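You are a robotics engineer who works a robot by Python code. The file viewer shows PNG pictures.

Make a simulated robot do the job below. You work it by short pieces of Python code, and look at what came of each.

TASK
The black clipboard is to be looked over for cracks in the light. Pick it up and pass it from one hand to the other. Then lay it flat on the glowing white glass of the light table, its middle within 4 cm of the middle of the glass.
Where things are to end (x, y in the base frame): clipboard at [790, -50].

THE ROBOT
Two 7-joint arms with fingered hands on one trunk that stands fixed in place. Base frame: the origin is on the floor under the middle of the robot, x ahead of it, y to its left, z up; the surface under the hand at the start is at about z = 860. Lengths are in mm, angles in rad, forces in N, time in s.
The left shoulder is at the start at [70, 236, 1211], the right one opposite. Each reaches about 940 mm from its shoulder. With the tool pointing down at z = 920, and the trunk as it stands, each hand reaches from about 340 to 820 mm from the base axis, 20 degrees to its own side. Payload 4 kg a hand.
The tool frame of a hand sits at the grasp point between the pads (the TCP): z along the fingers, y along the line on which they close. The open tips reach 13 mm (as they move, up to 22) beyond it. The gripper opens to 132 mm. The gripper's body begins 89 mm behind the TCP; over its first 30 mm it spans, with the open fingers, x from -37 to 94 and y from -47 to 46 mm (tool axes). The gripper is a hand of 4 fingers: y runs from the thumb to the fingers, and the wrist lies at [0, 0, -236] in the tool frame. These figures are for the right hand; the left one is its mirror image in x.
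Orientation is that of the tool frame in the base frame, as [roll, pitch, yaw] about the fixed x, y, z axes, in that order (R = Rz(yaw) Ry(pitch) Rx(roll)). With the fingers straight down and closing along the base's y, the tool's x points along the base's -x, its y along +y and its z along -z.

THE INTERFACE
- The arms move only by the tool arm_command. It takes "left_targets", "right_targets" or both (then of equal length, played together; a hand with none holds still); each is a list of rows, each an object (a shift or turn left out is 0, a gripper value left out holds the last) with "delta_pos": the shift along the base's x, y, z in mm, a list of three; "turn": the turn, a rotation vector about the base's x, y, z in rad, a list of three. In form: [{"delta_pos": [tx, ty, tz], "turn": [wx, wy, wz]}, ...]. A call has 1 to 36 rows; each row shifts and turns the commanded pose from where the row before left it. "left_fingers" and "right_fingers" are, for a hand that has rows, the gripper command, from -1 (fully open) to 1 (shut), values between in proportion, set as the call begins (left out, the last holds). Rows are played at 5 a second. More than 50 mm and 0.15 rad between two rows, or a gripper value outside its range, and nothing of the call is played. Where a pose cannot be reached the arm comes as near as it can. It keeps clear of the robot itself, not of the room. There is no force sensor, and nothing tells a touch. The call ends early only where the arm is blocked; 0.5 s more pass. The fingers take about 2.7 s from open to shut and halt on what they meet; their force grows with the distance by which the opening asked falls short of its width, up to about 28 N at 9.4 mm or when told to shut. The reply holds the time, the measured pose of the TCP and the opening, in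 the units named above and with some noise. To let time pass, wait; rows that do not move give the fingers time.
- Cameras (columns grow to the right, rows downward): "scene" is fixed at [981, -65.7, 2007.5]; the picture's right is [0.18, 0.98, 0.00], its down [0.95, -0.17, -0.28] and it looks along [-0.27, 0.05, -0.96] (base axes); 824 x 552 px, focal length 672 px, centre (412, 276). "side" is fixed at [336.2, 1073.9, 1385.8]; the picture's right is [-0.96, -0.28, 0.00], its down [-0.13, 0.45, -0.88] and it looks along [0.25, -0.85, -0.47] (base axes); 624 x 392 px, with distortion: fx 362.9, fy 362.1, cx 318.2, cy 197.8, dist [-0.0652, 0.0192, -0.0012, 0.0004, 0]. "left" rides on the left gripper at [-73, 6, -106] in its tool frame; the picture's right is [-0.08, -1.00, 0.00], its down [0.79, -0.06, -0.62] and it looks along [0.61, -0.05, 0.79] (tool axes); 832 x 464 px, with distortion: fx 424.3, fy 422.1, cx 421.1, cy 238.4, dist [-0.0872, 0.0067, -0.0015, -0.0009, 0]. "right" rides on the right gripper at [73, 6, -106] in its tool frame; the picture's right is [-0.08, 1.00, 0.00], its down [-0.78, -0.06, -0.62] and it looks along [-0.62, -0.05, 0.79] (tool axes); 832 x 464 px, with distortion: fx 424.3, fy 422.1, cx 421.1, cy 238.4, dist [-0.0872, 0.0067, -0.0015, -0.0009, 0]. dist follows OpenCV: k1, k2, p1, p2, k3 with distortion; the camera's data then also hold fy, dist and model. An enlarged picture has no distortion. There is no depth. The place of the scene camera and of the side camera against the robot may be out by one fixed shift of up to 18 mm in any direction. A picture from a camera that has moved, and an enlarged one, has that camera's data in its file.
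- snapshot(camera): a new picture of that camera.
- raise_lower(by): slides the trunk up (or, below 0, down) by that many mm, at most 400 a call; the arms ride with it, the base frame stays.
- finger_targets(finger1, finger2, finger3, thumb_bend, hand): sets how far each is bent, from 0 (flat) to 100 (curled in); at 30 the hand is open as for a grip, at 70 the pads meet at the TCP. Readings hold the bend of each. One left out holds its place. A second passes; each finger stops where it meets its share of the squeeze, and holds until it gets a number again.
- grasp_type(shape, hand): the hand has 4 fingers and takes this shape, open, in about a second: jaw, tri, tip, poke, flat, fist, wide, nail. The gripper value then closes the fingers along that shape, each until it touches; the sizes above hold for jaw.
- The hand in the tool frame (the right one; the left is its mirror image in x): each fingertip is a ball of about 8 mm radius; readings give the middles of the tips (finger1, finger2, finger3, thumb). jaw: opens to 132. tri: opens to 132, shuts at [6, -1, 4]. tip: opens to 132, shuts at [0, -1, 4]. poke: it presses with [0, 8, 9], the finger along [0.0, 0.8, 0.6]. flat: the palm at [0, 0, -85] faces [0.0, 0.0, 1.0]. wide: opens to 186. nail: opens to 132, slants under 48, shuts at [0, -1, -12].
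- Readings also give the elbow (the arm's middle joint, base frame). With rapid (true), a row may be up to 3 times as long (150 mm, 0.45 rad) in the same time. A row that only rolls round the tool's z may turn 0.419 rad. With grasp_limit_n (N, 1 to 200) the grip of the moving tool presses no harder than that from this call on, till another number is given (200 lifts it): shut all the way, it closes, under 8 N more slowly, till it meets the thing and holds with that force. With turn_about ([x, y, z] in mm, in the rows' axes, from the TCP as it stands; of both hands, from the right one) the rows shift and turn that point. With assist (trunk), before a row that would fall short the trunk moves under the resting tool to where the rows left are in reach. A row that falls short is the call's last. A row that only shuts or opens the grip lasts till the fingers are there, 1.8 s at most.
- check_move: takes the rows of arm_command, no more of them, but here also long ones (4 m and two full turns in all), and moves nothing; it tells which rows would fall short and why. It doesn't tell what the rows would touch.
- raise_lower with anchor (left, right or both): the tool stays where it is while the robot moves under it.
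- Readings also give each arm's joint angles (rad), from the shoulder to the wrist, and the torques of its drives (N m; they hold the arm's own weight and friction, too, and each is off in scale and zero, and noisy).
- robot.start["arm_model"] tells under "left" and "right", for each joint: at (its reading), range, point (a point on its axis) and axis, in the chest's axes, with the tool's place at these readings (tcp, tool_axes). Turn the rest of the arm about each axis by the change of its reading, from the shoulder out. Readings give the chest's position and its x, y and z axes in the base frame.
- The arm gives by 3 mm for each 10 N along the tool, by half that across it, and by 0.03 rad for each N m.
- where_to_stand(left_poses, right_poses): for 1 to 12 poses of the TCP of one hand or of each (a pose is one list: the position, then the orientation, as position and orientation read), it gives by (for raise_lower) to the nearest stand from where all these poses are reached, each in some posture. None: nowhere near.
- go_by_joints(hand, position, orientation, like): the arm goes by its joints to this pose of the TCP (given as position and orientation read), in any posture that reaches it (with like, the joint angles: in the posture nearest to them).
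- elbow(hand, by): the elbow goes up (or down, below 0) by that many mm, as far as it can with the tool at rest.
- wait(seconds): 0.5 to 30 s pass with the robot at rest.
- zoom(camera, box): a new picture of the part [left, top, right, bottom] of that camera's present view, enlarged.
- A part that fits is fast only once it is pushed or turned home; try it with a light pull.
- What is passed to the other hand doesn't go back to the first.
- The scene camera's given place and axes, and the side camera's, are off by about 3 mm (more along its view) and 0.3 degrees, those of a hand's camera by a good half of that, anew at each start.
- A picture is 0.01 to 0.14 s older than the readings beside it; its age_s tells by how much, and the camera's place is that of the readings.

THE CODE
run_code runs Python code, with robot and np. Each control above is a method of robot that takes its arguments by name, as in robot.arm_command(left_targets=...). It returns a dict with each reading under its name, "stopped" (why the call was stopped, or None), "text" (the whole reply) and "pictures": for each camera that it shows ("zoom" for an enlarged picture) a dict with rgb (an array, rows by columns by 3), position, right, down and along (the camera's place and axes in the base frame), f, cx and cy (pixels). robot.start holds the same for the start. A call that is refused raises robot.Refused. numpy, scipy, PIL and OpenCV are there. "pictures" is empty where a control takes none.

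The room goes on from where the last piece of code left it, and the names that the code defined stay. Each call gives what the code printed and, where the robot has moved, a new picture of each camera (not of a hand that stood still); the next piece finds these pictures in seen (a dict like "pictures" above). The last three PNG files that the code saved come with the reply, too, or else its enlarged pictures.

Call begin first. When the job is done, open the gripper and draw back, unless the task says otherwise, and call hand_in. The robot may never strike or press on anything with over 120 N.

Request:
begin()

```text
The code runs in /workdir/runs/start0.
t: 0.0
left_position: [496.9, 199.4, 1201.4]
left_orientation: [3.141, -0.001, -3.141]
left_finger_gap: 131.9
left_shape: jaw
left_bend: [30.0, 30.0, 30.0, 30.0]
left_fingertips: [[-22.6, 74.1, 5.1], [0.4, 73.9, 5.2], [23.7, 74.0, 5.1], [0.3, -76.6, 3.9]]
left_joint angles: [2.623, 0.454, -2.211, 1.669, -1.461, 0.89, -2.189]
left_joint torques: [14.03, -1.74, 5.32, -6.9, -0.11, -0.09, -0.07]
left_elbow: [245.2, 362.3, 1481.2]
right_position: [527.9, -266.0, 1141.9]
right_orientation: [-3.141, -0.001, -3.141]
right_finger_gap: 132.0
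right_shape: jaw
right_bend: [30.0, 30.0, 30.0, 30.0]
right_fingertips: [[22.7, 73.9, 4.8], [-1.1, 73.6, 5.0], [-22.3, 74.0, 4.7], [0.0, -75.7, 4.2]]
right_joint angles: [-0.635, 2.553, 0.885, 1.655, -1.452, 0.724, 0.841]
right_joint torques: [17.23, 3.32, 6.93, -2.83, -0.01, -0.07, 0.04]
right_elbow: [262.5, -407.9, 1441.8]
trunk travel left (down, up): [-690.0, 250.0]
chest position: [4.3, -0.8, 1209.7]
chest axes: [[1.0, 0.0004, -0.0033], [-0.0004, 1.0, 0.0002], [0.0033, -0.0002, 1.0]]
at 0 s; pictures: scene, right, left, side
```

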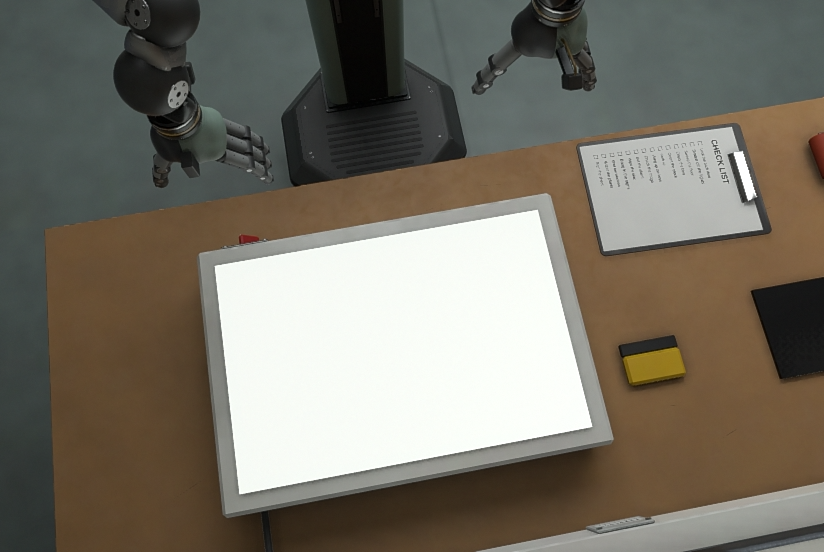

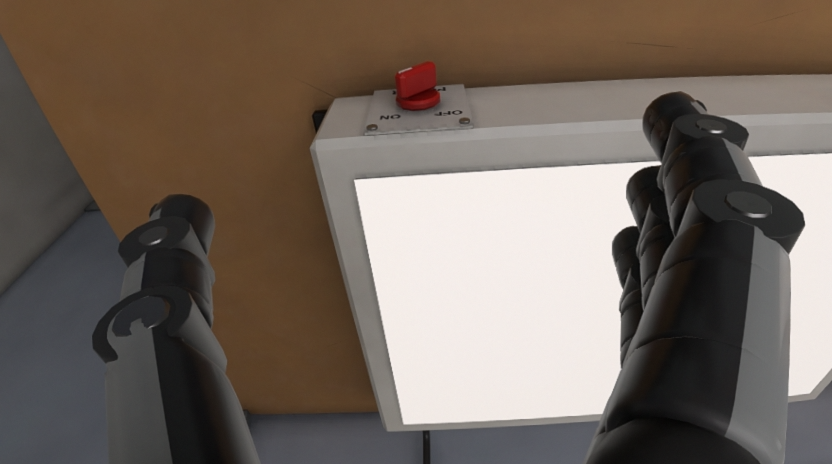

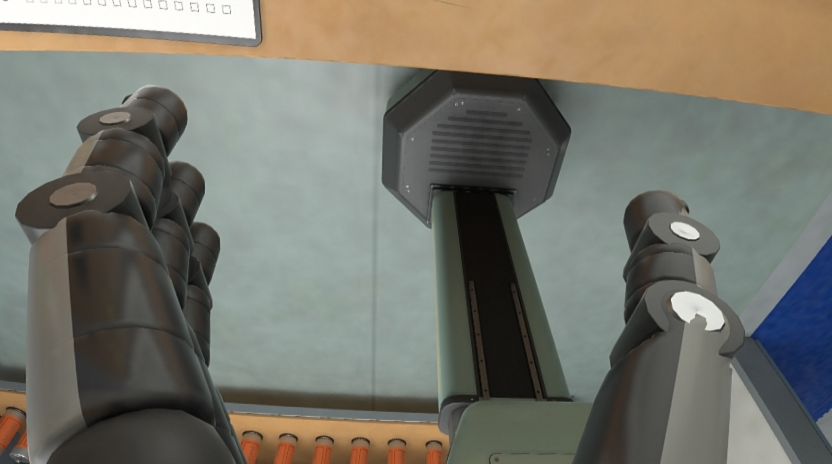

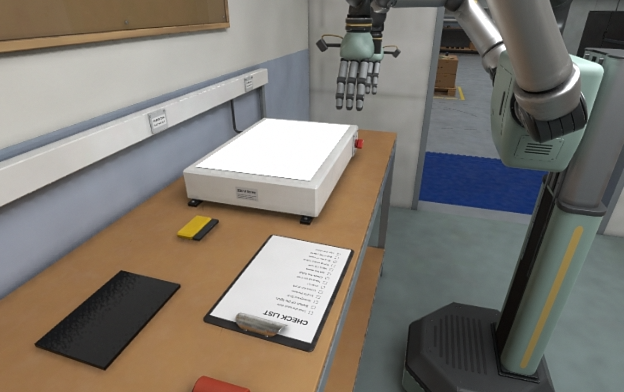

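```python
import numpy as np, cv2
from PIL import Image
print(robot.start.keys())
print(robot.start['arm_model'])
for k,v in robot.start['pictures'].items():
    print(k,{a:b for a,b in v.items() if a!='rgb'})
z1=robot.zoom(camera='scene',box=[560,100,800,270])
z2=robot.zoom(camera='side',box=[190,215,390,365])
z3=robot.zoom(camera='side',box=[170,100,400,240])
for z in (z1,z2,z3):
    print({a:b for a,b in z['pictures']['zoom'].items() if a!='rgb'}, z['pictures']['zoom']['rgb'].shape)
```

```text
dict_keys(['stopped', 'text', 't', 'left_position', 'left_orientation', 'left_finger_gap', 'left_shape', 'left_bend', 'left_fingertips', 'left_joint angles', 'left_joint torques', 'left_elbow', 'right_position', 'right_orientation', 'right_finger_gap', 'right_shape', 'right_bend', 'right_fingertips', 'right_joint angles', 'right_joint torques', 'right_elbow', 'trunk travel left (down, up)', 'chest position', 'chest axes', 'pictures', 'arm_model'])
{'left': {'at': [2.6234, 0.45361, -2.21046, 1.66853, -1.46136, 0.89047, -2.18917], 'range': [[-1.15192, 2.96706], [-0.40143, 2.56563], [-2.56563, 2.56563], [0.03491, 2.51327], [-1.46608, 1.46608], [-2.00713, 2.00713], [-3.00197, 3.00197]], 'point': [[66.0, 162.5, 0.5], [66.0, 235.8, 0.4], [112.1, 281.5, 82.0], [241.4, 365.4, 272.6], [438.4, 163.8, 279.0], [488.4, 199.2, 229.9], [488.7, 199.1, 174.9]], 'axis': [[0.0, -1.0, 0.0002], [-0.8704, 0.0001, 0.4924], [-0.4426, -0.4384, -0.7823], [0.5695, 0.5365, -0.6228], [-0.5081, -0.3659, -0.7797], [-0.5801, 0.8146, -0.0042], [-0.0055, 0.0013, 1.0]], 'slides': [False, False, False, False, False, False, False], 'tcp': [489.7, 198.9, -6.4], 'tool_axes': [[-1.0, -0.0005, -0.0055], [-0.0004, 1.0, -0.0013], [0.0055, -0.0013, -1.0]]}, 'right': {'at': [-0.636, 2.55394, 0.88471, 1.65422, -1.45264, 0.72484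, 0.84107], 'range': [[-1.15192, 2.96706], [-0.40143, 2.56563], [-2.56563, 2.56563], [0.03491, 2.51327], [-1.46608, 1.46608], [-2.00713, 2.00713], [-3.00197, 3.00197]], 'point': [[66.0, -162.0, 0.5], [66.0, -235.2, 0.6], [117.2, -293.0, 70.5], [260.9, -407.6, 232.8], [480.2, -230.5, 230.0], [519.4, -265.2, 171.5], [519.7, -265.3, 116.5]], 'axis': [[0.0, -1.0, 0.0002], [-0.8064, 0.0001, 0.5913], [0.4921, -0.5543, 0.6712], [-0.4163, 0.5274, 0.7407], [0.5541, -0.4987, 0.6665], [0.6667, 0.7453, 0.0033], [0.0057, -0.0006, -1.0]], 'slides': [False, False, False, False, False, False, False], 'tcp': [520.7, -265.4, -64.8], 'tool_axes': [[-1.0, 0.0, -0.0057], [0.0, 1.0, -0.0006], [0.0057, -0.0006, -1.0]]}}
scene {'position': array([ 981. ,  -65.7, 2007.5]), 'right': array([0.1813, 0.9834, 0.    ]), 'down': array([ 0.9454, -0.1743, -0.2754]), 'along': array([-0.2708,  0.0499, -0.9613]), 'f': 672.3, 'cx': 412.0, 'cy': 276.0, 'age_s': 0.071}
right {'position': array([ 455.8, -258.8, 1247.6]), 'right': array([ 0.0779,  0.9969, -0.0017]), 'down': array([ 0.7853, -0.0603,  0.6162]), 'along': array([ 0.6142, -0.0494, -0.7876]), 'f': 424.3, 'cx': 421.1, 'cy': 238.4, 'fy': 422.1, 'dist': array([-0.0872,  0.0067, -0.0015, -0.0009,  0.    ]), 'model': 'radial', 'age_s': 0.051}
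left {'position': array([ 570.9,  204.5, 1305.7]), 'right': array([ 7.880e-02, -9.969e-01,  9.000e-04]), 'down': array([-0.7841, -0.0614,  0.6175]), 'along': array([-0.6156, -0.0494, -0.7866]), 'f': 424.3, 'cx': 421.1, 'cy': 238.4, 'fy': 422.1, 'dist': array([-0.0872,  0.0067, -0.0015, -0.0009,  0.    ]), 'model': 'radial', 'age_s': 0.032}
side {'position': array([ 336.2, 1073.9, 1385.8]), 'right': array([-0.9602, -0.2792,  0.    ]), 'down': array([-0.1303,  0.4483, -0.8843]), 'along': array([ 0.2469, -0.8492, -0.4669]), 'f': 362.9, 'cx': 318.2, 'cy': 197.8, 'fy': 362.1, 'dist': array([-0.0652,  0.0192, -0.0012,  0.0004,  0.    ]), 'model': 'radial', 'age_s': 0.046}
{'position': array([ 981. ,  -65.7, 2007.5]), 'right': array([0.1813, 0.9834, 0.    ]), 'down': array([ 0.9454, -0.1743, -0.2754]), 'along': array([-0.2708,  0.0499, -0.9613]), 'f': 2183.1, 'cx': -458.2, 'cy': 571.5, 'age_s': 0.071} (552, 824, 3)
{'position': array([ 336.2, 1073.9, 1385.8]), 'right': array([-0.9602, -0.2792,  0.    ]), 'down': array([-0.1303,  0.4483, -0.8843]), 'along': array([ 0.2469, -0.8492, -0.4669]), 'f': 913.6, 'cx': 385.1, 'cy': -43.6, 'age_s': 0.046} (388, 624, 3)
{'position': array([ 336.2, 1073.9, 1385.8]), 'right': array([-0.9602, -0.2792,  0.    ]), 'down': array([-0.1303,  0.4483, -0.8843]), 'along': array([ 0.2469, -0.8492, -0.4669]), 'f': 972.6, 'cx': 403.2, 'cy': 269.8, 'age_s': 0.046} (388, 624, 3)
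at 0 s; pictures: 002_zoom.png, 003_zoom.png, 004_zoom.png
```

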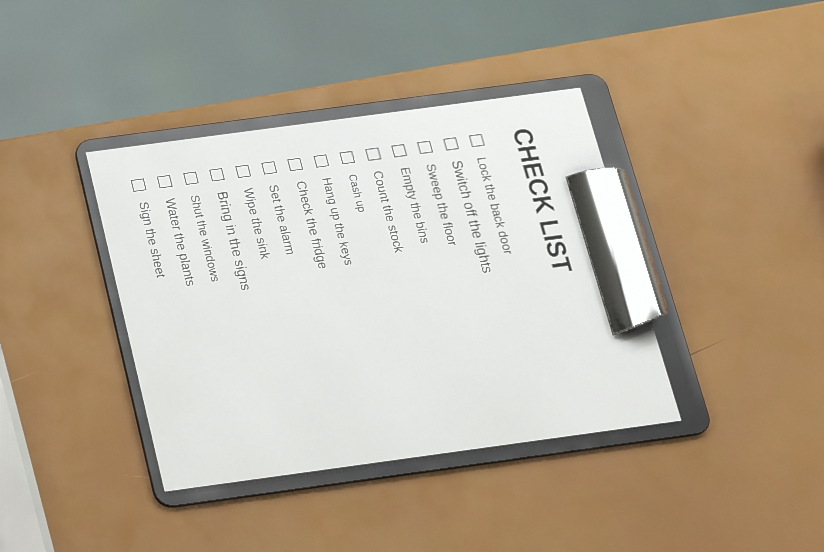

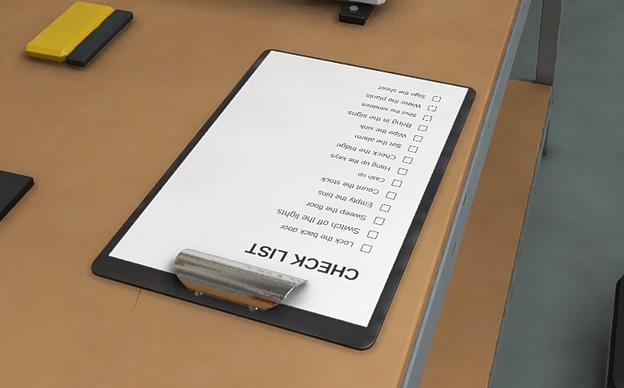

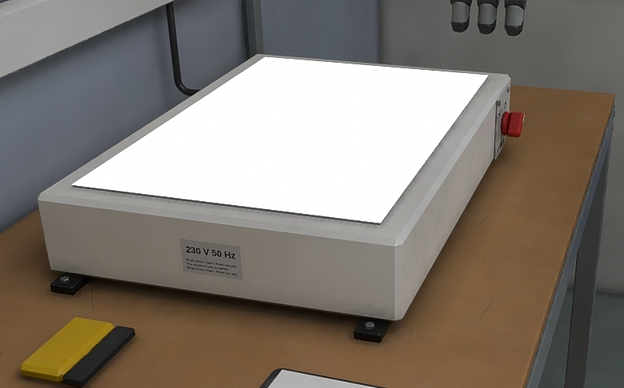

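```python
def ray(c,u,v):
    fx=c['f']; fy=c.get('fy',fx)
    if 'dist' in c and c['dist'] is not None:
        K=np.array([[fx,0,c['cx']],[0,fy,c['cy']],[0,0,1]])
        p=cv2.undistortPoints(np.array([[[u,v]]],float),K,np.array(c['dist'],float))[0,0]
        x,y=p
    else:
        x=(u-c['cx'])/fx; y=(v-c['cy'])/fy
    d=x*np.array(c['right'])+y*np.array(c['down'])+np.array(c['along'])
    return np.array(c['position'],float), d/np.linalg.norm(d)
def onz(c,u,v,z):
    o,d=ray(c,u,v); return o+d*(z-o[2])/d[2]
def tri(*obs):
    A=np.zeros((3,3));b=np.zeros(3);rs=[]
    for c,u,v in obs:
        o,d=ray(c,u,v);M=np.eye(3)-np.outer(d,d);A+=M;b+=M@o;rs.append((o,M))
    p=np.linalg.solve(A,b)
    return p,[round(float(np.linalg.norm(M@(p-o))),1) for o,M in rs]
def proj(c,P):
    P=np.atleast_2d(P)-np.array(c['position'])
    X=np.stack([P@c['right'],P@c['down'],P@c['along']],1)
    fx=c['f']; fy=c.get('fy',fx)
    K=np.array([[fx,0,c['cx']],[0,fy,c['cy']],[0,0,1]])
    d=np.array(c.get('dist',np.zeros(5)),float)
    return cv2.projectPoints(X,np.zeros(3),np.zeros(3),K,d)[0][:,0]
np.set_printoptions(precision=1,suppress=True)
S=robot.start['pictures']
Z1=z1['pictures']['zoom'];Z2=z2['pictures']['zoom'];Z3=z3['pictures']['zoom']
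# paper corners
for a,b in [((86,152),(468,88)),((164,491),(271,51)),((681,420),(109,256)),((581,88),(367,327))]:
    print('paper',tri((Z1,*a),(Z2,*b)), onz(Z1,*a,863), onz(Z2,*b,863))
# glass corners
for a,b in [((215,266),(488,75)),((538,210),(381,222)),((592,427),(71,185)),((239,494),(266,57))]:
    print('glass',tri((S['scene'],*a),(Z3,*b)))
print('edge',[onz(S['scene'],u,v,860) for u,v in [(46,229),(300,186),(500,152),(822,98)]])
print('edge',[onz(Z1,u,v,860) for u,v in [(0,139),(822,2)]])
print('edge L',[onz(S['left'],u,v,860) for u,v in [(0,50),(260,57),(540,78),(830,114)]])
print('edge side',[onz(Z2,u,v,860) for u,v in [(402,386),(520,2)]])
print(tri((S['scene'],215,266),(S['right'],354,179)), tri((S['scene'],239,494),(S['right'],402,424)))
print(tri((Z1,86,152),(S['left'],254,38)))
```

```text
paper (array([463.1, 350.9, 854.8]), [1.1, 1.1]) [467.9 348.2 863. ] [460.2 361.4 863. ]
paper (array([672.8, 342.5, 853.9]), [0.1, 0.1]) [675.4 339.3 863. ] [667. 355. 863.]
paper (array([684.5, 639. , 852.9]), [0.2, 0.2]) [687.3 633.  863. ] [677.7 647.2 863. ]
paper (array([474.8, 647.6, 853.1]), [1.3, 1.3]) [480.3 641.9 863. ] [471.1 654.8 863. ]
glass (array([ 611.7, -322.8,  965.1]), [1.2, 1.2])
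glass (array([611.4, 214.4, 964.3]), [1.6, 1.6])
glass (array([971.2, 214.2, 963.3]), [0.4, 0.4])
glass (array([ 969.5, -323.8,  964.7]), [0.7, 0.7])
edge [array([ 450.4, -642.2,  860. ]), array([ 450.3, -178.2,  860. ]), array([449.9, 199.9, 860. ]), array([450.7, 833. , 860. ])]
edge [array([449.4, 302.4, 860. ]), array([450.6, 801.3, 860. ])]
edge L [array([444.3, 649.2, 860. ]), array([444.6, 358.7, 860. ]), array([445. ,  69.5, 860. ]), array([ 446.2, -291.5,  860. ])]
edge side [array([436.2, 690.6, 860. ]), array([437.7, 180.8, 860. ])]
(array([ 613.5, -322.3,  966.7]), [0.4, 0.4]) (array([ 970.3, -322.6,  974.1]), [1.4, 1.4])
(array([460.5, 360.1, 848. ]), [6.1, 6.1])
at 0 s; pictures: none, as the robot has not moved
```

```python
from scipy.spatial.transform import Rotation as Rot
state=dict(robot.start)
def upd(r):
    global state
    for k,v in r.items():
        if k not in('pictures',): state[k]=v
    return r
def P(h): return np.array(state[h+'_position'],float)
def Rm(h): return Rot.from_euler('xyz',state[h+'_orientation']).as_matrix()
def eul(R): return Rot.from_matrix(R).as_euler('xyz').tolist()
def frame(z,y):
    z=np.array(z,float);z/=np.linalg.norm(z);y=np.array(y,float);y=y-z*(y@z);y/=np.linalg.norm(y)
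    return np.stack([np.cross(y,z),y,z],1)
def mkrows(p0,R0,p1,R1,step=30,ang=0.1,n=None):
    d=np.array(p1,float)-p0; w=Rot.from_matrix(R1@R0.T).as_rotvec()
    if n is None: n=int(max(1,np.ceil(np.linalg.norm(d)/step),np.ceil(np.linalg.norm(w)/ang)))
    return [{'delta_pos':(d/n).tolist(),'turn':(w/n).tolist()} for _ in range(n)]
def show(h):
    with np.printoptions(precision=3,suppress=True):
        R=Rm(h)
        print(f"[{h}] t={state['t']} pos",np.round(P(h),1),'z',R[:,2],'y',R[:,1],'gap',state[h+'_finger_gap'],'stopped',state.get('stopped'))
        print('   q',state[h+'_joint angles'],'tau',state[h+'_joint torques'],'elbow',state[h+'_elbow'],'bend',state[h+'_bend'],'chest z',state['chest position'][2])
def cmd(h,rows,f=None,**kw):
    for i in range(0,len(rows),36):
        a={h+'_targets':rows[i:i+36]}
        if f is not None: a[h+'_fingers']=f
        r=upd(robot.arm_command(**a,**kw))
        if r['stopped']: print('STOPPED',r['stopped']);break
    return r
def goto(h,p,R=None,step=30,ang=0.1,f=None,**kw):
    R0=Rm(h); r=cmd(h,mkrows(P(h),R0,p,R0 if R is None else R,step,ang),f,**kw); show(h); return r
def shift(h,d,step=20,f=None,quiet=False,**kw):
    d=np.array(d,float); n=int(max(1,np.ceil(np.linalg.norm(d)/step)))
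    r=cmd(h,[{'delta_pos':(d/n).tolist()}]*n,f,**kw)
    if not quiet: show(h)
    return r
def chk(h,poses,p0=None,R0=None):
    p0=P(h) if p0 is None else p0; R0=Rm(h) if R0 is None else R0; rows=[]
    for p,R in poses:
        rows+=mkrows(p0,R0,p,R,n=1); p0=np.array(p,float);R0=R
    r=robot.check_move(**{h+'_targets':rows}); print(r['text']); return r
DOWN=frame([0,0,-1],[0,1,0])
chk('left',[([600,495,1200],DOWN),([600,495,1020],DOWN),([570,495,875],DOWN),([490,495,875],DOWN)])
za=robot.zoom(camera='side',box=[310,20,410,120])['pictures']['zoom']
zb=robot.zoom(camera='scene',box=[460,0,620,110])['pictures']['zoom']
zc=robot.zoom(camera='scene',box=[135,90,295,200])['pictures']['zoom']
for h in('left','right'):
    tips=P(h)+np.array(state[h+'_fingertips'])@Rm(h).T
    print(h,tips); print(proj(za,tips)); print(proj(zb if h=='left' else zc,tips))
```

```text
left hand would fall short: row 1, 2 (row 1: joint 3, 5 at its end (1 is at the shoulder); short by 167.0 mm and 0.0 rad; another posture of the arm reaches the last pose; with assist the robot looks for a place from which the rows are in reach)
left fingertips at the last pose, as now bent (base frame): [[512.0, 568.0, 870.0], [489.0, 568.0, 870.0], [466.0, 568.0, 869.0], [489.0, 418.0, 871.0]]
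left [[ 519.5  273.5 1196.3]
 [ 496.5  273.3 1196.2]
 [ 473.2  273.4 1196.4]
 [ 496.6  122.8 1197.5]]
[[231.6 321. ]
 [269.6 323.6]
 [308.6 326. ]
 [314.7 272.2]]
[[684.5 389.1]
 [662.4 317. ]
 [641.5 244.3]
 [127.8 402.6]]
right [[ 505.2 -192.1 1137.1]
 [ 529.  -192.4 1136.9]
 [ 550.2 -192.  1137.1]
 [ 527.9 -341.7 1137.7]]
[[363.8 272.7]
 [337.6 271.4]
 [314.4 269.9]
 [363.2 241.7]]
[[659.9 271.8]
 [669.4 347.5]
 [679.9 414.7]
 [138.3 431.1]]
at 0 s; pictures: scene, side, 006_zoom.png, 007_zoom.png, 008_zoom.png
```

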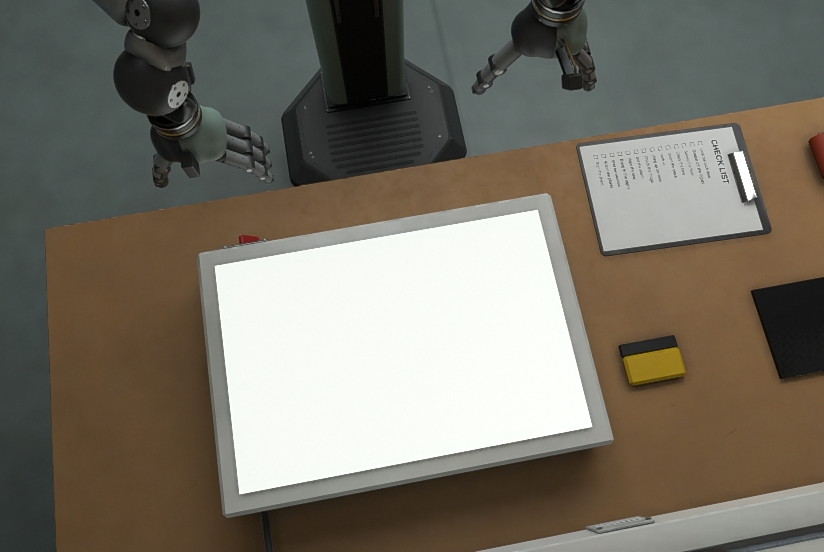

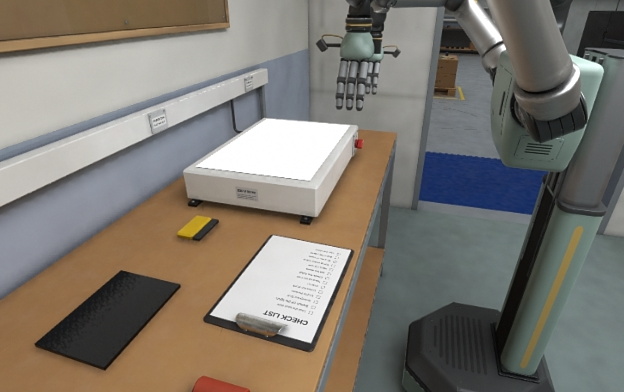

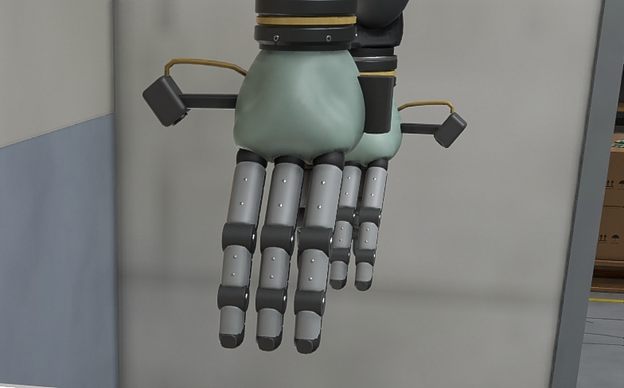

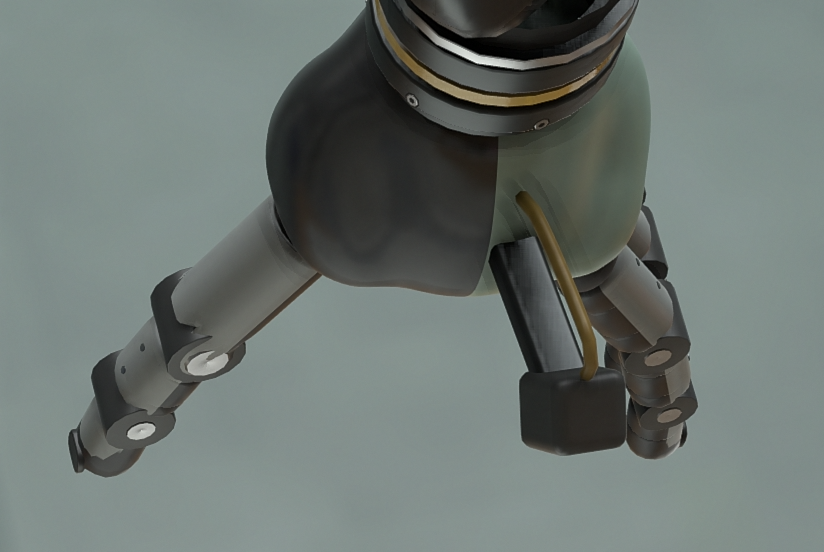

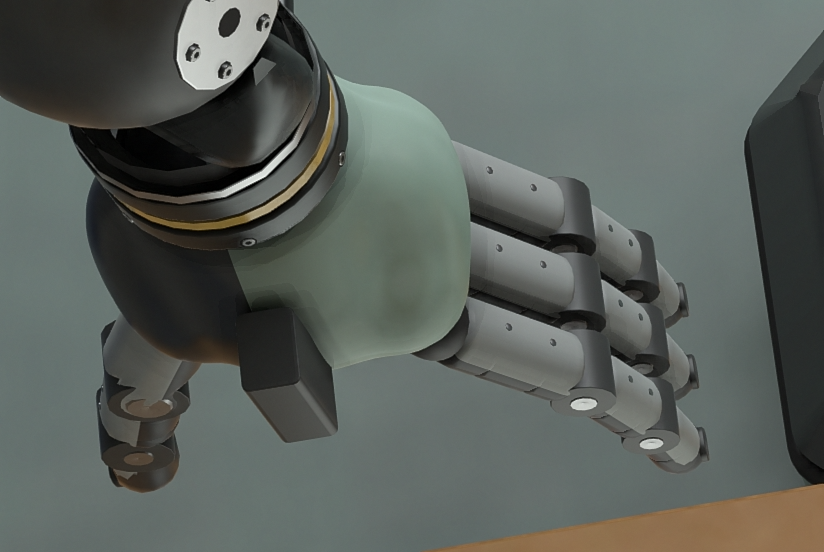

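```python
from scipy.optimize import least_squares
tl=P('left')+np.array(state['left_fingertips'])@Rm('left').T
tr=P('right')+np.array(state['right_fingertips'])@Rm('right').T
obs=[(za,tl[0],(231,335)),(za,tl[1],(269,338)),(za,tl[2],(307,340)),(za,tr[0],(364,279)),(za,tr[1],(338,277)),
(zb,tl[3],(110,449)),(zb,tl[0],(655,431)),(zc,tr[3],(143,461)),(zc,tr[2],(680,447)),(zc,tr[1],(673,373)),(zc,tr[0],(663,299))]
def res(s): 
    return np.concatenate([(proj(c,p-s)[0]-np.array(uv))/c['f']*np.linalg.norm(p-c['position']) for c,p,uv in obs])
o=least_squares(res,np.zeros(3));print('shift',o.x,res(o.x))
SH=o.x
def fix(c):
    c=dict(c);c['position']=np.array(c['position'])+SH;return c
AM=robot.start['arm_model']
def fk(h,q,cz=None):
    m=AM[h];T=np.eye(4);pts=[]
    for i in range(7):
        a=np.array(m['axis'][i]);a=a/np.linalg.norm(a);p=np.array(m['point'][i])
        pts.append((T@np.r_[p,1])[:3])
        R=Rot.from_rotvec(a*(q[i]-m['at'][i])).as_matrix()
        Ti=np.eye(4);Ti[:3,:3]=R;Ti[:3,3]=p-R@p;T=T@Ti
    p=(T@np.r_[m['tcp'],1])[:3];R=T[:3,:3]@np.array(m['tool_axes']).T
    C=np.array(state['chest axes']).T;c=np.array(state['chest position'],float)
    if cz is not None:c[2]=cz
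    return c+C@p,C@R,np.array(pts)@C.T+c
for h in('left','right'):
    print(fk(h,state[h+'_joint angles']))
def ik(h,p,R,q0,cz=None,w=0.02):
    rg=np.array(AM[h]['range']);q0=np.clip(q0,rg[:,0]+.031,rg[:,1]-.031)
    def f(q):
        pp,RR,_=fk(h,q,cz);return np.r_[(pp-p)/100,Rot.from_matrix(RR@R.T).as_rotvec()*2,w*(q-q0)]
    o=least_squares(f,q0,bounds=(rg[:,0]+.03,rg[:,1]-.03),max_nfev=60)
    return o.x,np.linalg.norm(o.fun[:6])
def iks(h,p,R,cz=None,n=20,seed=0):
    rg=np.array(AM[h]['range']);rs=np.random.RandomState(seed);out=[]
    for i in range(n):
        q,e=ik(h,np.array(p,float),R,rs.uniform(rg[:,0],rg[:,1]),cz,w=0.002)
        if e<0.01: out.append((min((q-rg[:,0]).min(),(rg[:,1]-q).min()),q))
    out.sort(key=lambda a:-a[0]);return out
```

```text
shift [-2.7  4.   9.6] [-1.7  0.2 -1.9  0.  -1.6  0.3 -3.1  3.4 -3.1  4.1  0.6 -4.6  2.6 -3.4
 -1.8 -1.4 -1.7 -2.1 -2.7  0.1 -2.6 -0.3]
(array([ 493.9,  198.6, 1201.4]), array([[-1., -0.,  0.],
       [-0.,  1., -0.],
       [-0., -0., -1.]]), array([[  70.2,  161.7, 1210. ],
       [  70.2,  235. , 1209.9],
       [ 116.6,  280.8, 1291.4],
       [ 246.5,  364.8, 1481.5],
       [ 443.7,  163.3, 1487. ],
       [ 493.5,  198.7, 1437.7],
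       [ 493.6,  198.7, 1382.7]]))
(array([ 525. , -266. , 1143.5]), array([[-1., -0.,  0.],
       [-0.,  1., -0.],
       [-0., -0., -1.]]), array([[  70.4, -162.8, 1209.9],
       [  70.4, -236. , 1210. ],
       [ 121.7, -293.8, 1279.8],
       [ 265.8, -408.6, 1441.6],
       [ 485. , -231.4, 1438.4],
       [ 524.1, -266. , 1379.8],
       [ 524.3, -266. , 1324.8]]))
at 0 s; pictures: none, as the robot has not moved
```

```python
np.set_printoptions(precision=2,suppress=True,linewidth=160)
print(np.array(AM['left']['range']).T)
def rep(name,h,p,R,cz=None):
    s=iks(h,p,R,cz,n=14)
    print(name,h,'cz',cz,len(s))
    for m,q in s[:3]: print('    ',round(m,2),q,'elbow',np.round(fk(h,q,cz)[2][3]))
for sg in(1,-1):
    print('--- y sign',sg)
    rep('edge','left',[415,505,862],frame([1,0,0],[0,0,sg]))
    rep('hand','left',[500,55,1100],frame([0,-1,0],[0,0,sg]))
    rep('hand','right',[500,-55,1100],frame([0,1,0],[0,0,sg]))
    rep('place','right',[565,-50,976],frame([1,0,0],[0,0,sg]))
for y in([0,1,0],[0,-1,0],[1,0,0],[-1,0,0]):
    rep('drag'+str(y),'left',[570,495,875],frame([0,0,-1],y))
```

```text
[[-1.15 -0.4  -2.57  0.03 -1.47 -2.01 -3.  ]
 [ 2.97  2.57  2.57  2.51  1.47  2.01  3.  ]]
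--- y sign 1
edge left cz None 5
     0.47 [-0.5   0.06  0.92  1.89 -0.79  0.28  0.33] elbow [-78. 282. 898.]
     0.42 [-0.73  0.28  0.66  1.92 -0.34  0.37  0.52] elbow [-130.  349.  948.]
     0.34 [-0.28 -0.06  1.17  1.85 -1.13  0.16  0.21] elbow [-13. 245. 872.]
hand left cz None 4
     0.57 [ 0.85  1.04 -0.91  1.94 -0.42  0.72  1.15] elbow [ 231.  522. 1095.]
     0.56 [ 1.38  1.12 -1.65  1.95  0.05  0.74  1.34] elbow [ 245.  535. 1174.]
     0.11 [ 0.52  0.5  -0.07  1.85 -1.36  0.46  0.82] elbow [248. 400. 960.]
hand right cz None 4
     0.57 [ 0.86  1.05 -0.93  1.95 -0.41  0.72  1.16] elbow [ 232. -524. 1097.]
     0.56 [ 1.4   1.12 -1.68  1.95  0.06  0.74  1.35] elbow [ 247. -535. 1176.]
     0.11 [ 0.52  0.5  -0.07  1.85 -1.36  0.46  0.82] elbow [ 249. -400.  959.]
place right cz None 7
     0.41 [-0.    0.12 -0.88  2.1   0.95 -0.33 -0.3 ] elbow [  90. -253.  862.]
     0.38 [-0.14 -0.02 -0.71  2.11  0.74 -0.27 -0.38] elbow [  44. -207.  863.]
     0.08 [ 1.54  0.32 -2.15  2.12 -0.61 -1.93  2.71] elbow [ 407. -321. 1181.]
--- y sign -1
edge left cz None 8
     0.37 [-0.72  0.27  0.67  1.92 -0.36  0.36 -2.63] elbow [-129.  346.  946.]
     0.24 [-0.91  1.29 -0.36  1.84  1.2   0.12 -2.  ] elbow [   5.  566. 1122.]
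     0.16 [-0.99  1.22 -0.21  1.86  1.1   0.17 -2.04] elbow [ -18.  559. 1115.]
hand left cz None 9
     0.58 [ 0.69  0.94 -0.65  1.93 -0.65  0.68 -2.08] elbow [ 229.  505. 1057.]
     0.58 [ 0.76  0.99 -0.76  1.94 -0.55  0.7  -2.04] elbow [ 230.  514. 1074.]
     0.57 [ 0.82  1.03 -0.87  1.94 -0.45  0.71 -2.  ] elbow [ 230.  520. 1089.]
hand right cz None 9
     0.58 [ 0.69  0.94 -0.65  1.93 -0.65  0.68 -2.08] elbow [ 230. -506. 1057.]
     0.58 [ 0.76  0.99 -0.76  1.94 -0.55  0.7  -2.04] elbow [ 230. -514. 1074.]
     0.57 [ 0.82  1.03 -0.87  1.94 -0.45  0.71 -2.  ] elbow [ 231. -521. 1089.]
place right cz None 5
     0.29 [-0.21 -0.11 -0.64  2.12  0.62 -0.25  2.72] elbow [  24. -180.  869.]
     0.03 [ 1.36  0.38 -1.92  2.1  -0.97 -1.98 -0.3 ] elbow [ 394. -338. 1128.]
     0.03 [ 1.36  0.38 -1.92  2.1  -0.97 -1.98 -0.3 ] elbow [ 394. -338. 1128.]
drag[0, 1, 0] left cz None 6
     0.26 [ 1.78  0.01  2.02  1.26  1.2   0.34 -1.29] elbow [ 412.  268. 1270.]
     0.14 [ 1.84  0.94 -2.15  1.23 -1.29  0.27 -2.86] elbow [ 292.  501. 1254.]
     0.03 [-0.94  2.54  0.06  1.41 -0.49  0.64 -2.36] elbow [ 321.  431. 1353.]
drag[0, -1, 0] left cz None 7
     0.16 [-0.99  2.41  0.3   1.37 -0.78  0.57  0.6 ] elbow [ 309.  460. 1329.]
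     0.12 [ 1.78  0.96 -2.03  1.21 -1.34  0.21  0.25] elbow [ 290.  503. 1243.]
     0.09 [ 1.74  0.97 -1.95  1.2  -1.38  0.18  0.23] elbow [ 290.  505. 1236.]
drag[1, 0, 0] left cz None 2
     0.07 [ 1.72  0.97 -1.91  1.19 -1.4   0.16  1.79] elbow [ 290.  505. 1232.]
     0.03 [ 1.88  0.06  2.19  1.31  1.02  0.46 -2.97] elbow [ 404.  281. 1299.]
drag[-1, 0, 0] left cz None 9
     0.23 [ 1.9   0.92 -2.25  1.25 -1.23  0.31 -1.26] elbow [ 293.  498. 1265.]
     0.16 [ 1.82  0.95 -2.11  1.22 -1.31  0.25 -1.3 ] elbow [ 291.  502. 1250.]
     0.1 [-1.05  2.34  0.45  1.34 -0.93  0.5  -1.07] elbow [ 303.  474. 1312.]
at 0 s; pictures: none, as the robot has not moved
```

```python
upd(robot.raise_lower(by=100)); show('left'); show('right')
chk('left',[([540,400,1100],DOWN),([600,495,1020],DOWN),([590,490,875],DOWN),([510,490,875],DOWN)])
```

```text
[left] t=1.8 pos [ 499.1  199.6 1298.3] z [-0.003 -0.002 -1.   ] y [-0.003  1.    -0.002] gap 131.9 stopped None
   q [2.623, 0.454, -2.215, 1.67, -1.457, 0.892, -2.187] tau [14.95, -2.42, 5.24, -7.05, -0.18, -0.03, -0.09] elbow [245.4, 365.7, 1580.9] bend [30.0, 30.0, 30.0, 30.0] chest z 1310.1
[right] t=1.8 pos [ 529.3 -266.4 1240.9] z [-0.003 -0.001 -1.   ] y [-0.001  1.    -0.001] gap 132.0 stopped None
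   q [-0.637, 2.555, 0.883, 1.653, -1.452, 0.726, 0.84] tau [17.71, 3.66, 7.01, -3.07, -0.13, 0.04, 0.01] elbow [264.5, -408.8, 1544.9] bend [30.0, 30.0, 30.0, 30.0] chest z 1310.1
every row is in reach
left fingertips at the last pose, as now bent (base frame): [[530.0, 563.0, 873.0], [507.0, 563.0, 873.0], [484.0, 563.0, 873.0], [507.0, 413.0, 874.0]]
at 2 s; pictures: scene, right, left, side
```

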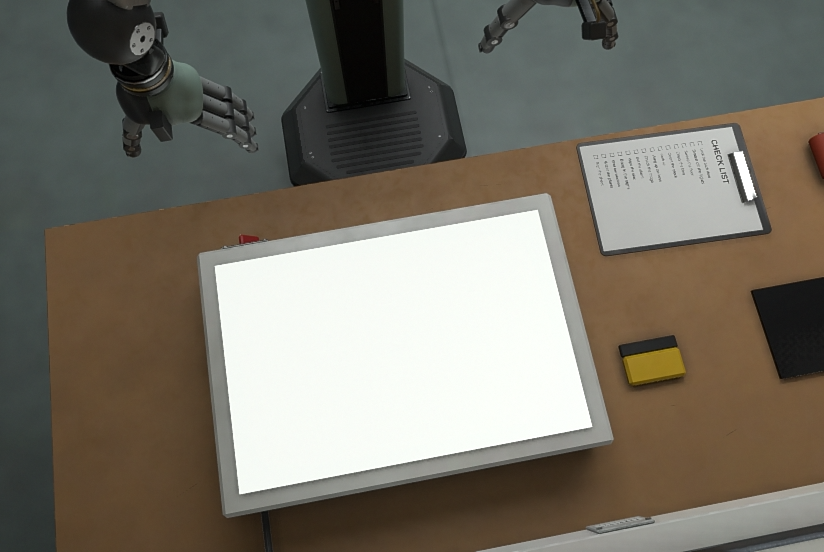

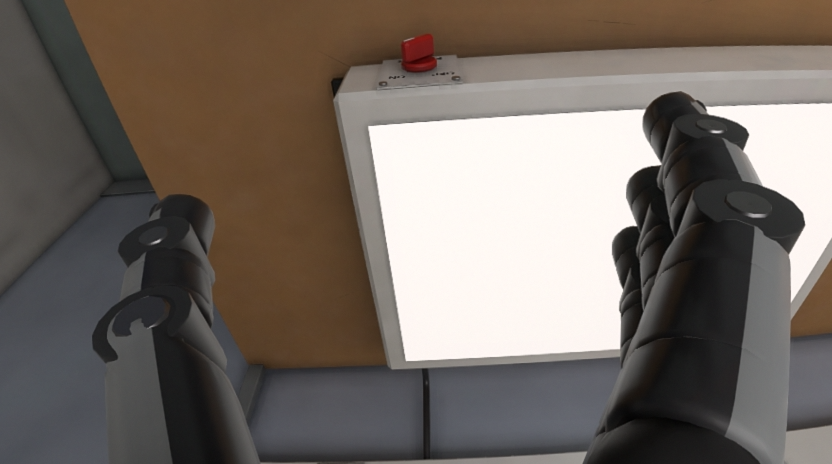

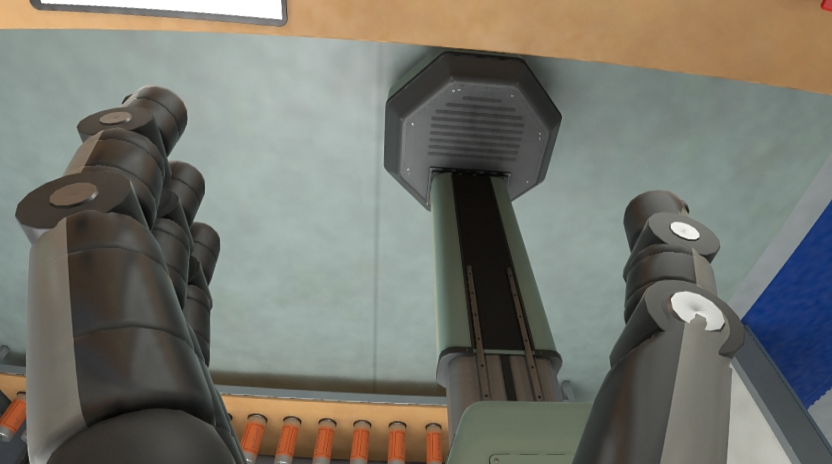

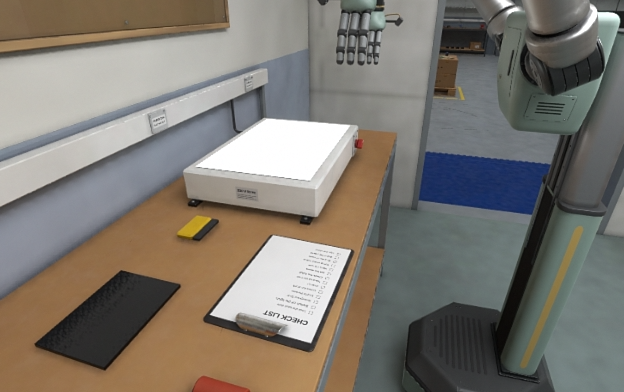

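```python
goto('left',[540,400,1100],DOWN,step=35)
goto('left',[600,495,1020],DOWN,step=30)
upd(robot.wait(seconds=0.5))
L1=robot.snapshot(camera='left')['pictures']['left']
Image.fromarray(L1['rgb']).save('L1.png')
goto('left',[590,495,930],DOWN,step=20)
upd(robot.wait(seconds=0.5))
L2=robot.snapshot(camera='left')['pictures']['left']
```

```text
[left] t=4.1 pos [ 536.8  403.9 1101.3] z [ 0.    -0.002 -1.   ] y [-0.001  1.    -0.002] gap 131.9 stopped None
   q [2.375, 0.846, -2.487, 1.66, -1.265, 0.471, -2.494] tau [16.31, -7.59, 7.52, -4.76, 0.01, -0.09, -0.02] elbow [257.6, 485.3, 1468.9] bend [30.0, 30.0, 30.0, 30.0] chest z 1308.9
[left] t=6.3 pos [ 600.7  490.1 1022.5] z [ 0.004  0.003 -1.   ] y [-0.002  1.     0.003] gap 131.9 stopped None
   q [2.047, 0.791, -2.461, 1.189, -1.178, 0.497, -2.793] tau [19.4, -5.63, 6.31, -5.28, -0.08, -0.09, -0.01] elbow [308.3, 470.3, 1408.0] bend [30.0, 30.0, 30.0, 30.0] chest z 1310.2
[left] t=8.3 pos [588.6 495.8 931.8] z [-0.003  0.001 -1.   ] y [0.002 1.    0.001] gap 131.9 stopped None
   q [1.815, 0.848, -2.321, 1.161, -1.103, 0.365, -2.806] tau [19.64, -2.39, 6.36, -4.15, -0.02, -0.21, 0.01] elbow [316.2, 480.2, 1351.7] bend [30.0, 30.0, 30.0, 30.0] chest z 1310.2
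at 9 s; pictures: scene, left, side, L1.png
```

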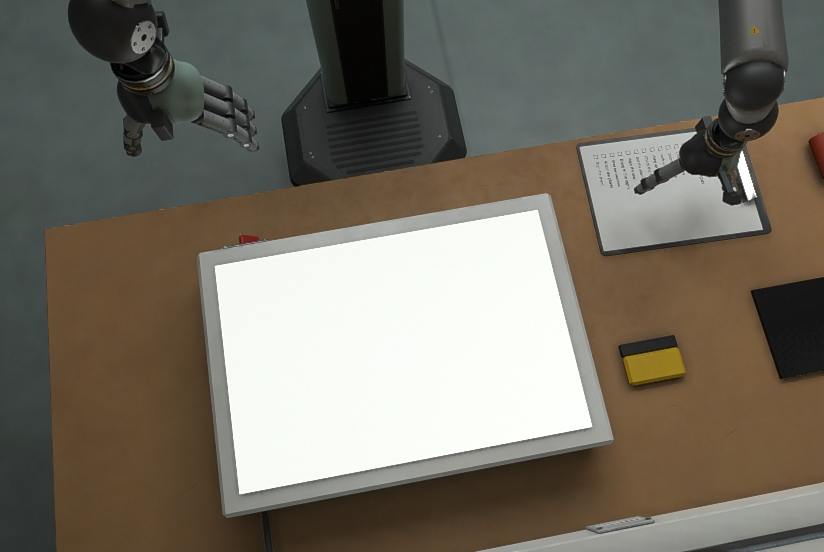

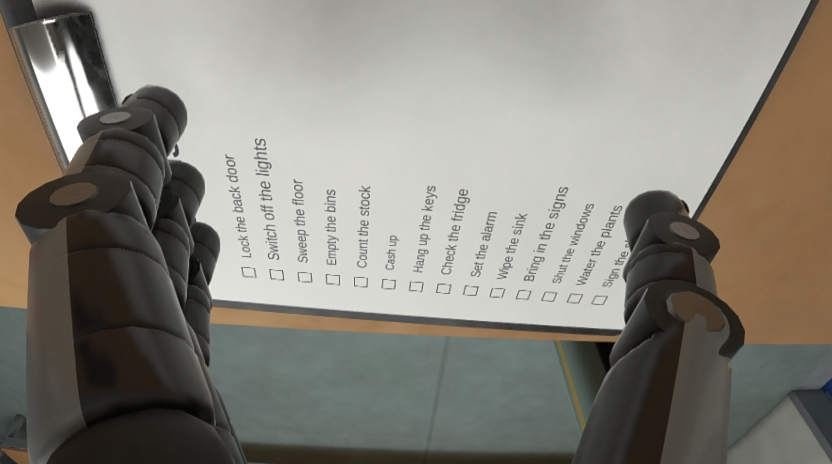

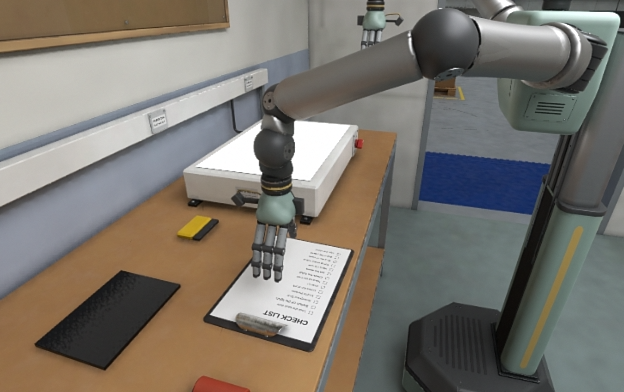

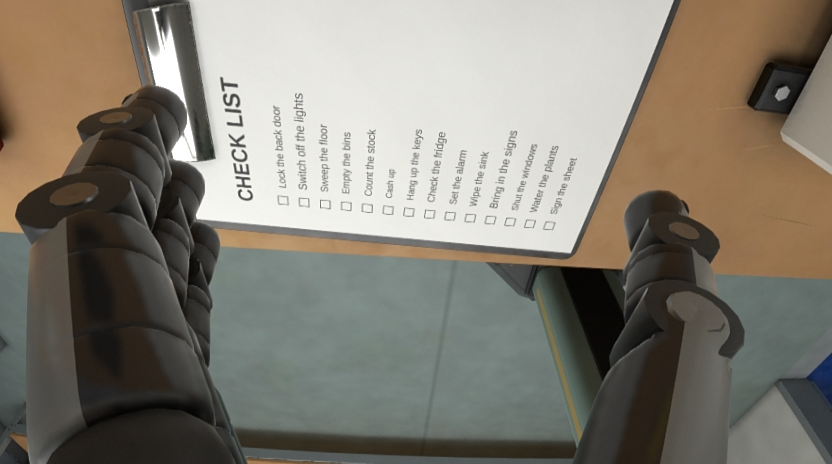

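```python
F1=fix(Z1);F2=fix(Z2)
for a,b,c in [((283,200),(249,272),(476,140)),((549,225),(599,300),(138,185)),((409,212),(416,286),(321,161))]:
    print(tri((L1,*a),(L2,*b)),tri((L1,*a),(L2,*b),(F1,*c)),tri((L2,*b),(F1,*c)))
print('table edge',[onz(L1,u,v,860) for u,v in[(230,247),(480,262),(600,268),(820,279)]],[onz(L2,u,v,860) for u,v in[(230,323),(550,340),(820,344)]])
print('board edge',[onz(L1,u,v,863) for u,v in[(230,229),(560,258)]],[onz(L2,u,v,863) for u,v in[(230,309),(600,335)]])
print('board corners',[onz(F1,u,v,863) for u,v in[(73,141),(601,71),(712,432),(158,508)]])
def jac(h):
    q=np.array(state[h+'_joint angles']);p,R,_=fk(h,q);J=np.zeros((6,7))
    for i in range(7):
        d=q.copy();d[i]+=1e-4;p2,R2,_=fk(h,d)
        J[:3,i]=(p2-p)/1e-4/1000;J[3:,i]=Rot.from_matrix(R2@R.T).as_rotvec()/1e-4
    return J
print(jac('left'))
goto('left',[595,490,890],DOWN,step=12)
for i in range(4):
    shift('left',[0,0,-2])
```

```text
(array([490.94, 587.56, 856.82]), [0.3, 0.3]) (array([490.69, 587.13, 855.73]), [0.7, 1.1, 1.7]) (array([491.32, 586.56, 856.22]), [1.4, 1.4])
(array([485.06, 378.95, 858.65]), [0.6, 0.6]) (array([486.66, 380.35, 861.08]), [0.3, 1.1, 0.7]) (array([486.83, 380.28, 861.08]), [0.9, 0.9])
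(array([485.46, 490.49, 854.45]), [0.1, 0.1]) (array([489.13, 490.66, 858.71]), [0.6, 0.4, 0.3]) (array([489.41, 490.65, 858.54]), [0.1, 0.1])
table edge [array([442.79, 636.63, 860.  ]), array([443.02, 428.2 , 860.  ]), array([443.82, 322.9 , 860.  ]), array([443.97,  93.96, 860.  ])] [array([447.56, 607.13, 860.  ]), array([447.38, 399.3 , 860.  ]), array([448.8, 188.7, 860. ])]
board edge [array([464.18, 631.29, 863.  ]), array([454.92, 362.94, 863.  ])] [array([464.61, 602.43, 863.  ]), array([457.84, 369.38, 863.  ])]
board corners [array([452.64, 350.01, 863.  ]), array([464.87, 666.86, 863.  ]), array([692.11, 657.61, 863.  ]), array([679.13, 340.89, 863.  ])]
[[ 0.38 -0.25  0.32 -0.18  0.28 -0.08 -0.  ]
 [ 0.    0.41 -0.32 -0.36 -0.1  -0.22  0.  ]
 [ 0.52 -0.06  0.22 -0.13  0.   -0.   -0.  ]
 [ 0.   -0.24 -0.64 -0.32 -0.31 -0.94 -0.  ]
 [-1.    0.   -0.75  0.45 -0.88  0.33  0.  ]
 [ 0.    0.97 -0.16 -0.83 -0.36 -0.    1.  ]]
[left] t=10.2 pos [596.4 488.8 889.4] z [-0.003  0.001 -1.   ] y [0.002 1.    0.001] gap 131.9 stopped None
   q [1.707, 0.799, -2.309, 1.086, -1.025, 0.367, -2.789] tau [20.39, -1.04, 6.0, -4.21, -0.13, -0.18, -0.05] elbow [329.1, 468.7, 1321.9] bend [30.0, 30.0, 30.0, 30.0] chest z 1310.2
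[left] t=10.7 pos [598.2 488.6 885.9] z [-0.003  0.001 -1.   ] y [0.002 1.    0.001] gap 131.9 stopped None
   q [1.702, 0.798, -2.309, 1.086, -1.021, 0.365, -2.787] tau [19.85, -1.29, 6.0, -3.9, 0.02, -0.2, 0.01] elbow [328.8, 466.8, 1324.1] bend [30.0, 30.0, 30.0, 30.0] chest z 1310.2
[left] t=11.4 pos [595.9 489.  883.6] z [-0.003  0.001 -1.   ] y [0.002 1.    0.001] gap 131.9 stopped None
   q [1.696, 0.799, -2.309, 1.084, -1.016, 0.365, -2.787] tau [20.35, -1.63, 6.05, -3.95, -0.06, -0.2, 0.03] elbow [328.6, 467.0, 1321.0] bend [30.0, 30.0, 30.0, 30.0] chest z 1310.2
[left] t=11.8 pos [595.3 487.8 881.5] z [-0.003  0.001 -1.   ] y [0.002 1.    0.001] gap 131.9 stopped None
   q [1.691, 0.796, -2.307, 1.08, -1.012, 0.365, -2.786] tau [19.66, -1.22, 5.84, -4.39, 0.05, -0.14, 0.02] elbow [326.8, 466.5, 1321.5] bend [30.0, 30.0, 30.0, 30.0] chest z 1310.2
[left] t=12.3 pos [595.8 488.2 879. ] z [-0.003  0.001 -1.   ] y [0.002 1.    0.001] gap 131.9 stopped None
   q [1.684, 0.794, -2.307, 1.075, -1.007, 0.365, -2.786] tau [19.59, -1.71, 5.35, -4.04, 0.04, -0.24, -0.03] elbow [330.9, 465.9, 1320.1] bend [30.0, 30.0, 30.0, 30.0] chest z 1310.2
at 12 s; pictures: scene, left, side
```

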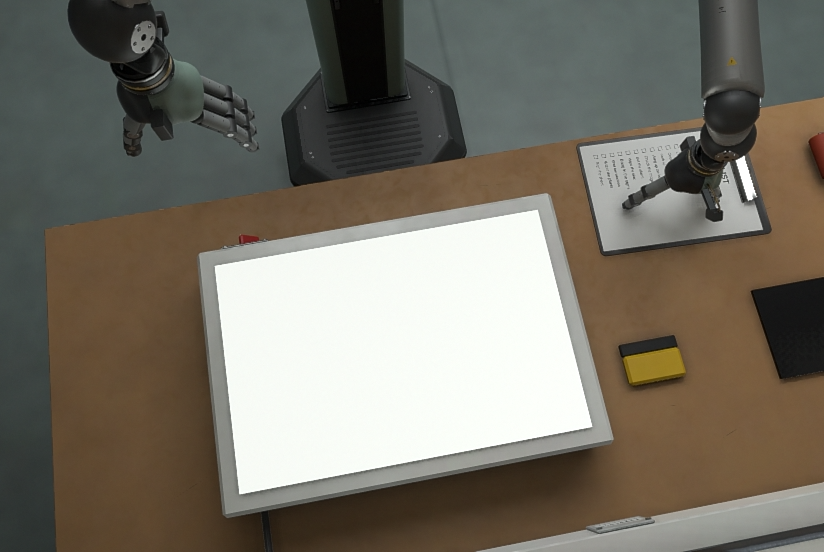

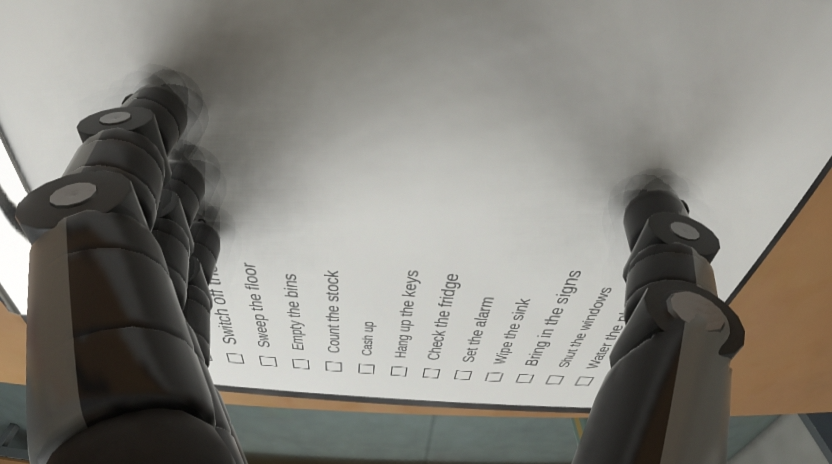

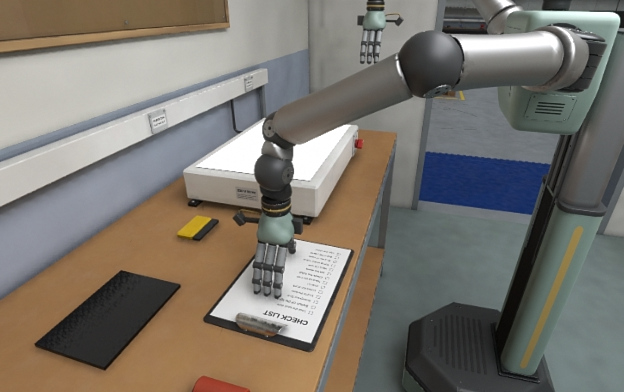

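```python
def taus(h,n=3):
    T=[];Ps=[]
    for i in range(n):
        upd(robot.wait(seconds=0.5));T.append(state[h+'_joint torques']);Ps.append(P(h))
    return np.mean(T,0),np.mean(Ps,0)
t0,p=taus('left');print(t0,p)
for i in range(7):
    shift('left',[0,0,-1.5],quiet=True)
    t,p=taus('left',2);d=t-t0
    J=jac('left');F=-np.linalg.lstsq(J[:3].T,d,rcond=None)[0]
    print(i,p,d,'F',F,state['left_fingertips'],state['left_bend'])
    if F[2]>7:break
```

```text
[20.14 -0.74  5.66 -4.02 -0.04 -0.13 -0.02] [595.9  488.07 879.1 ]
0 [596.15 488.   878.5 ] [-0.33 -0.41 -0.02 -0.13 -0.02  0.02  0.  ] F [-0.59  0.13  1.03] [[-22.6, 74.1, 5.1], [0.4, 73.9, 5.2], [23.7, 74.0, 5.1], [0.3, -76.6, 3.9]] [30.0, 30.0, 30.0, 30.0]
1 [596.3 487.8 877.8] [-0.37 -0.63  0.06  0.09 -0.03 -0.   -0.03] F [-0.56  0.53  1.13] [[-22.6, 74.1, 5.1], [0.4, 73.9, 5.2], [23.7, 74.0, 5.1], [0.3, -76.6, 3.9]] [30.0, 30.0, 30.0, 30.0]
2 [595.1 487.4 876.3] [-0.98  0.03 -0.38  0.18 -0.03 -0.13  0.  ] F [-0.19 -0.14  2.02] [[-22.6, 74.1, 5.1], [0.4, 73.9, 5.2], [23.7, 74.0, 5.1], [0.4, -75.8, 2.7]] [30.0, 30.0, 30.0, 30.0]
3 [595.2  487.15 875.75] [-2.08  0.11 -0.46  0.17  0.14  0.09 -0.05] F [-0.77 -0.2   4.37] [[-22.6, 74.1, 5.1], [0.4, 73.9, 5.2], [23.7, 74.0, 5.1], [-0.2, -75.9, 3.1]] [30.0, 30.0, 30.0, 29.0]
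4 [595.25 488.3  875.9 ] [-3.52 -0.72 -0.95  0.86  0.41  0.09 -0.01] F [-1.64  0.66  8.07] [[-22.6, 74.1, 5.1], [0.4, 73.9, 5.2], [23.7, 74.0, 5.1], [-0.2, -75.9, 3.1]] [30.0, 30.0, 30.0, 29.0]
at 21 s; pictures: scene, left, side
```

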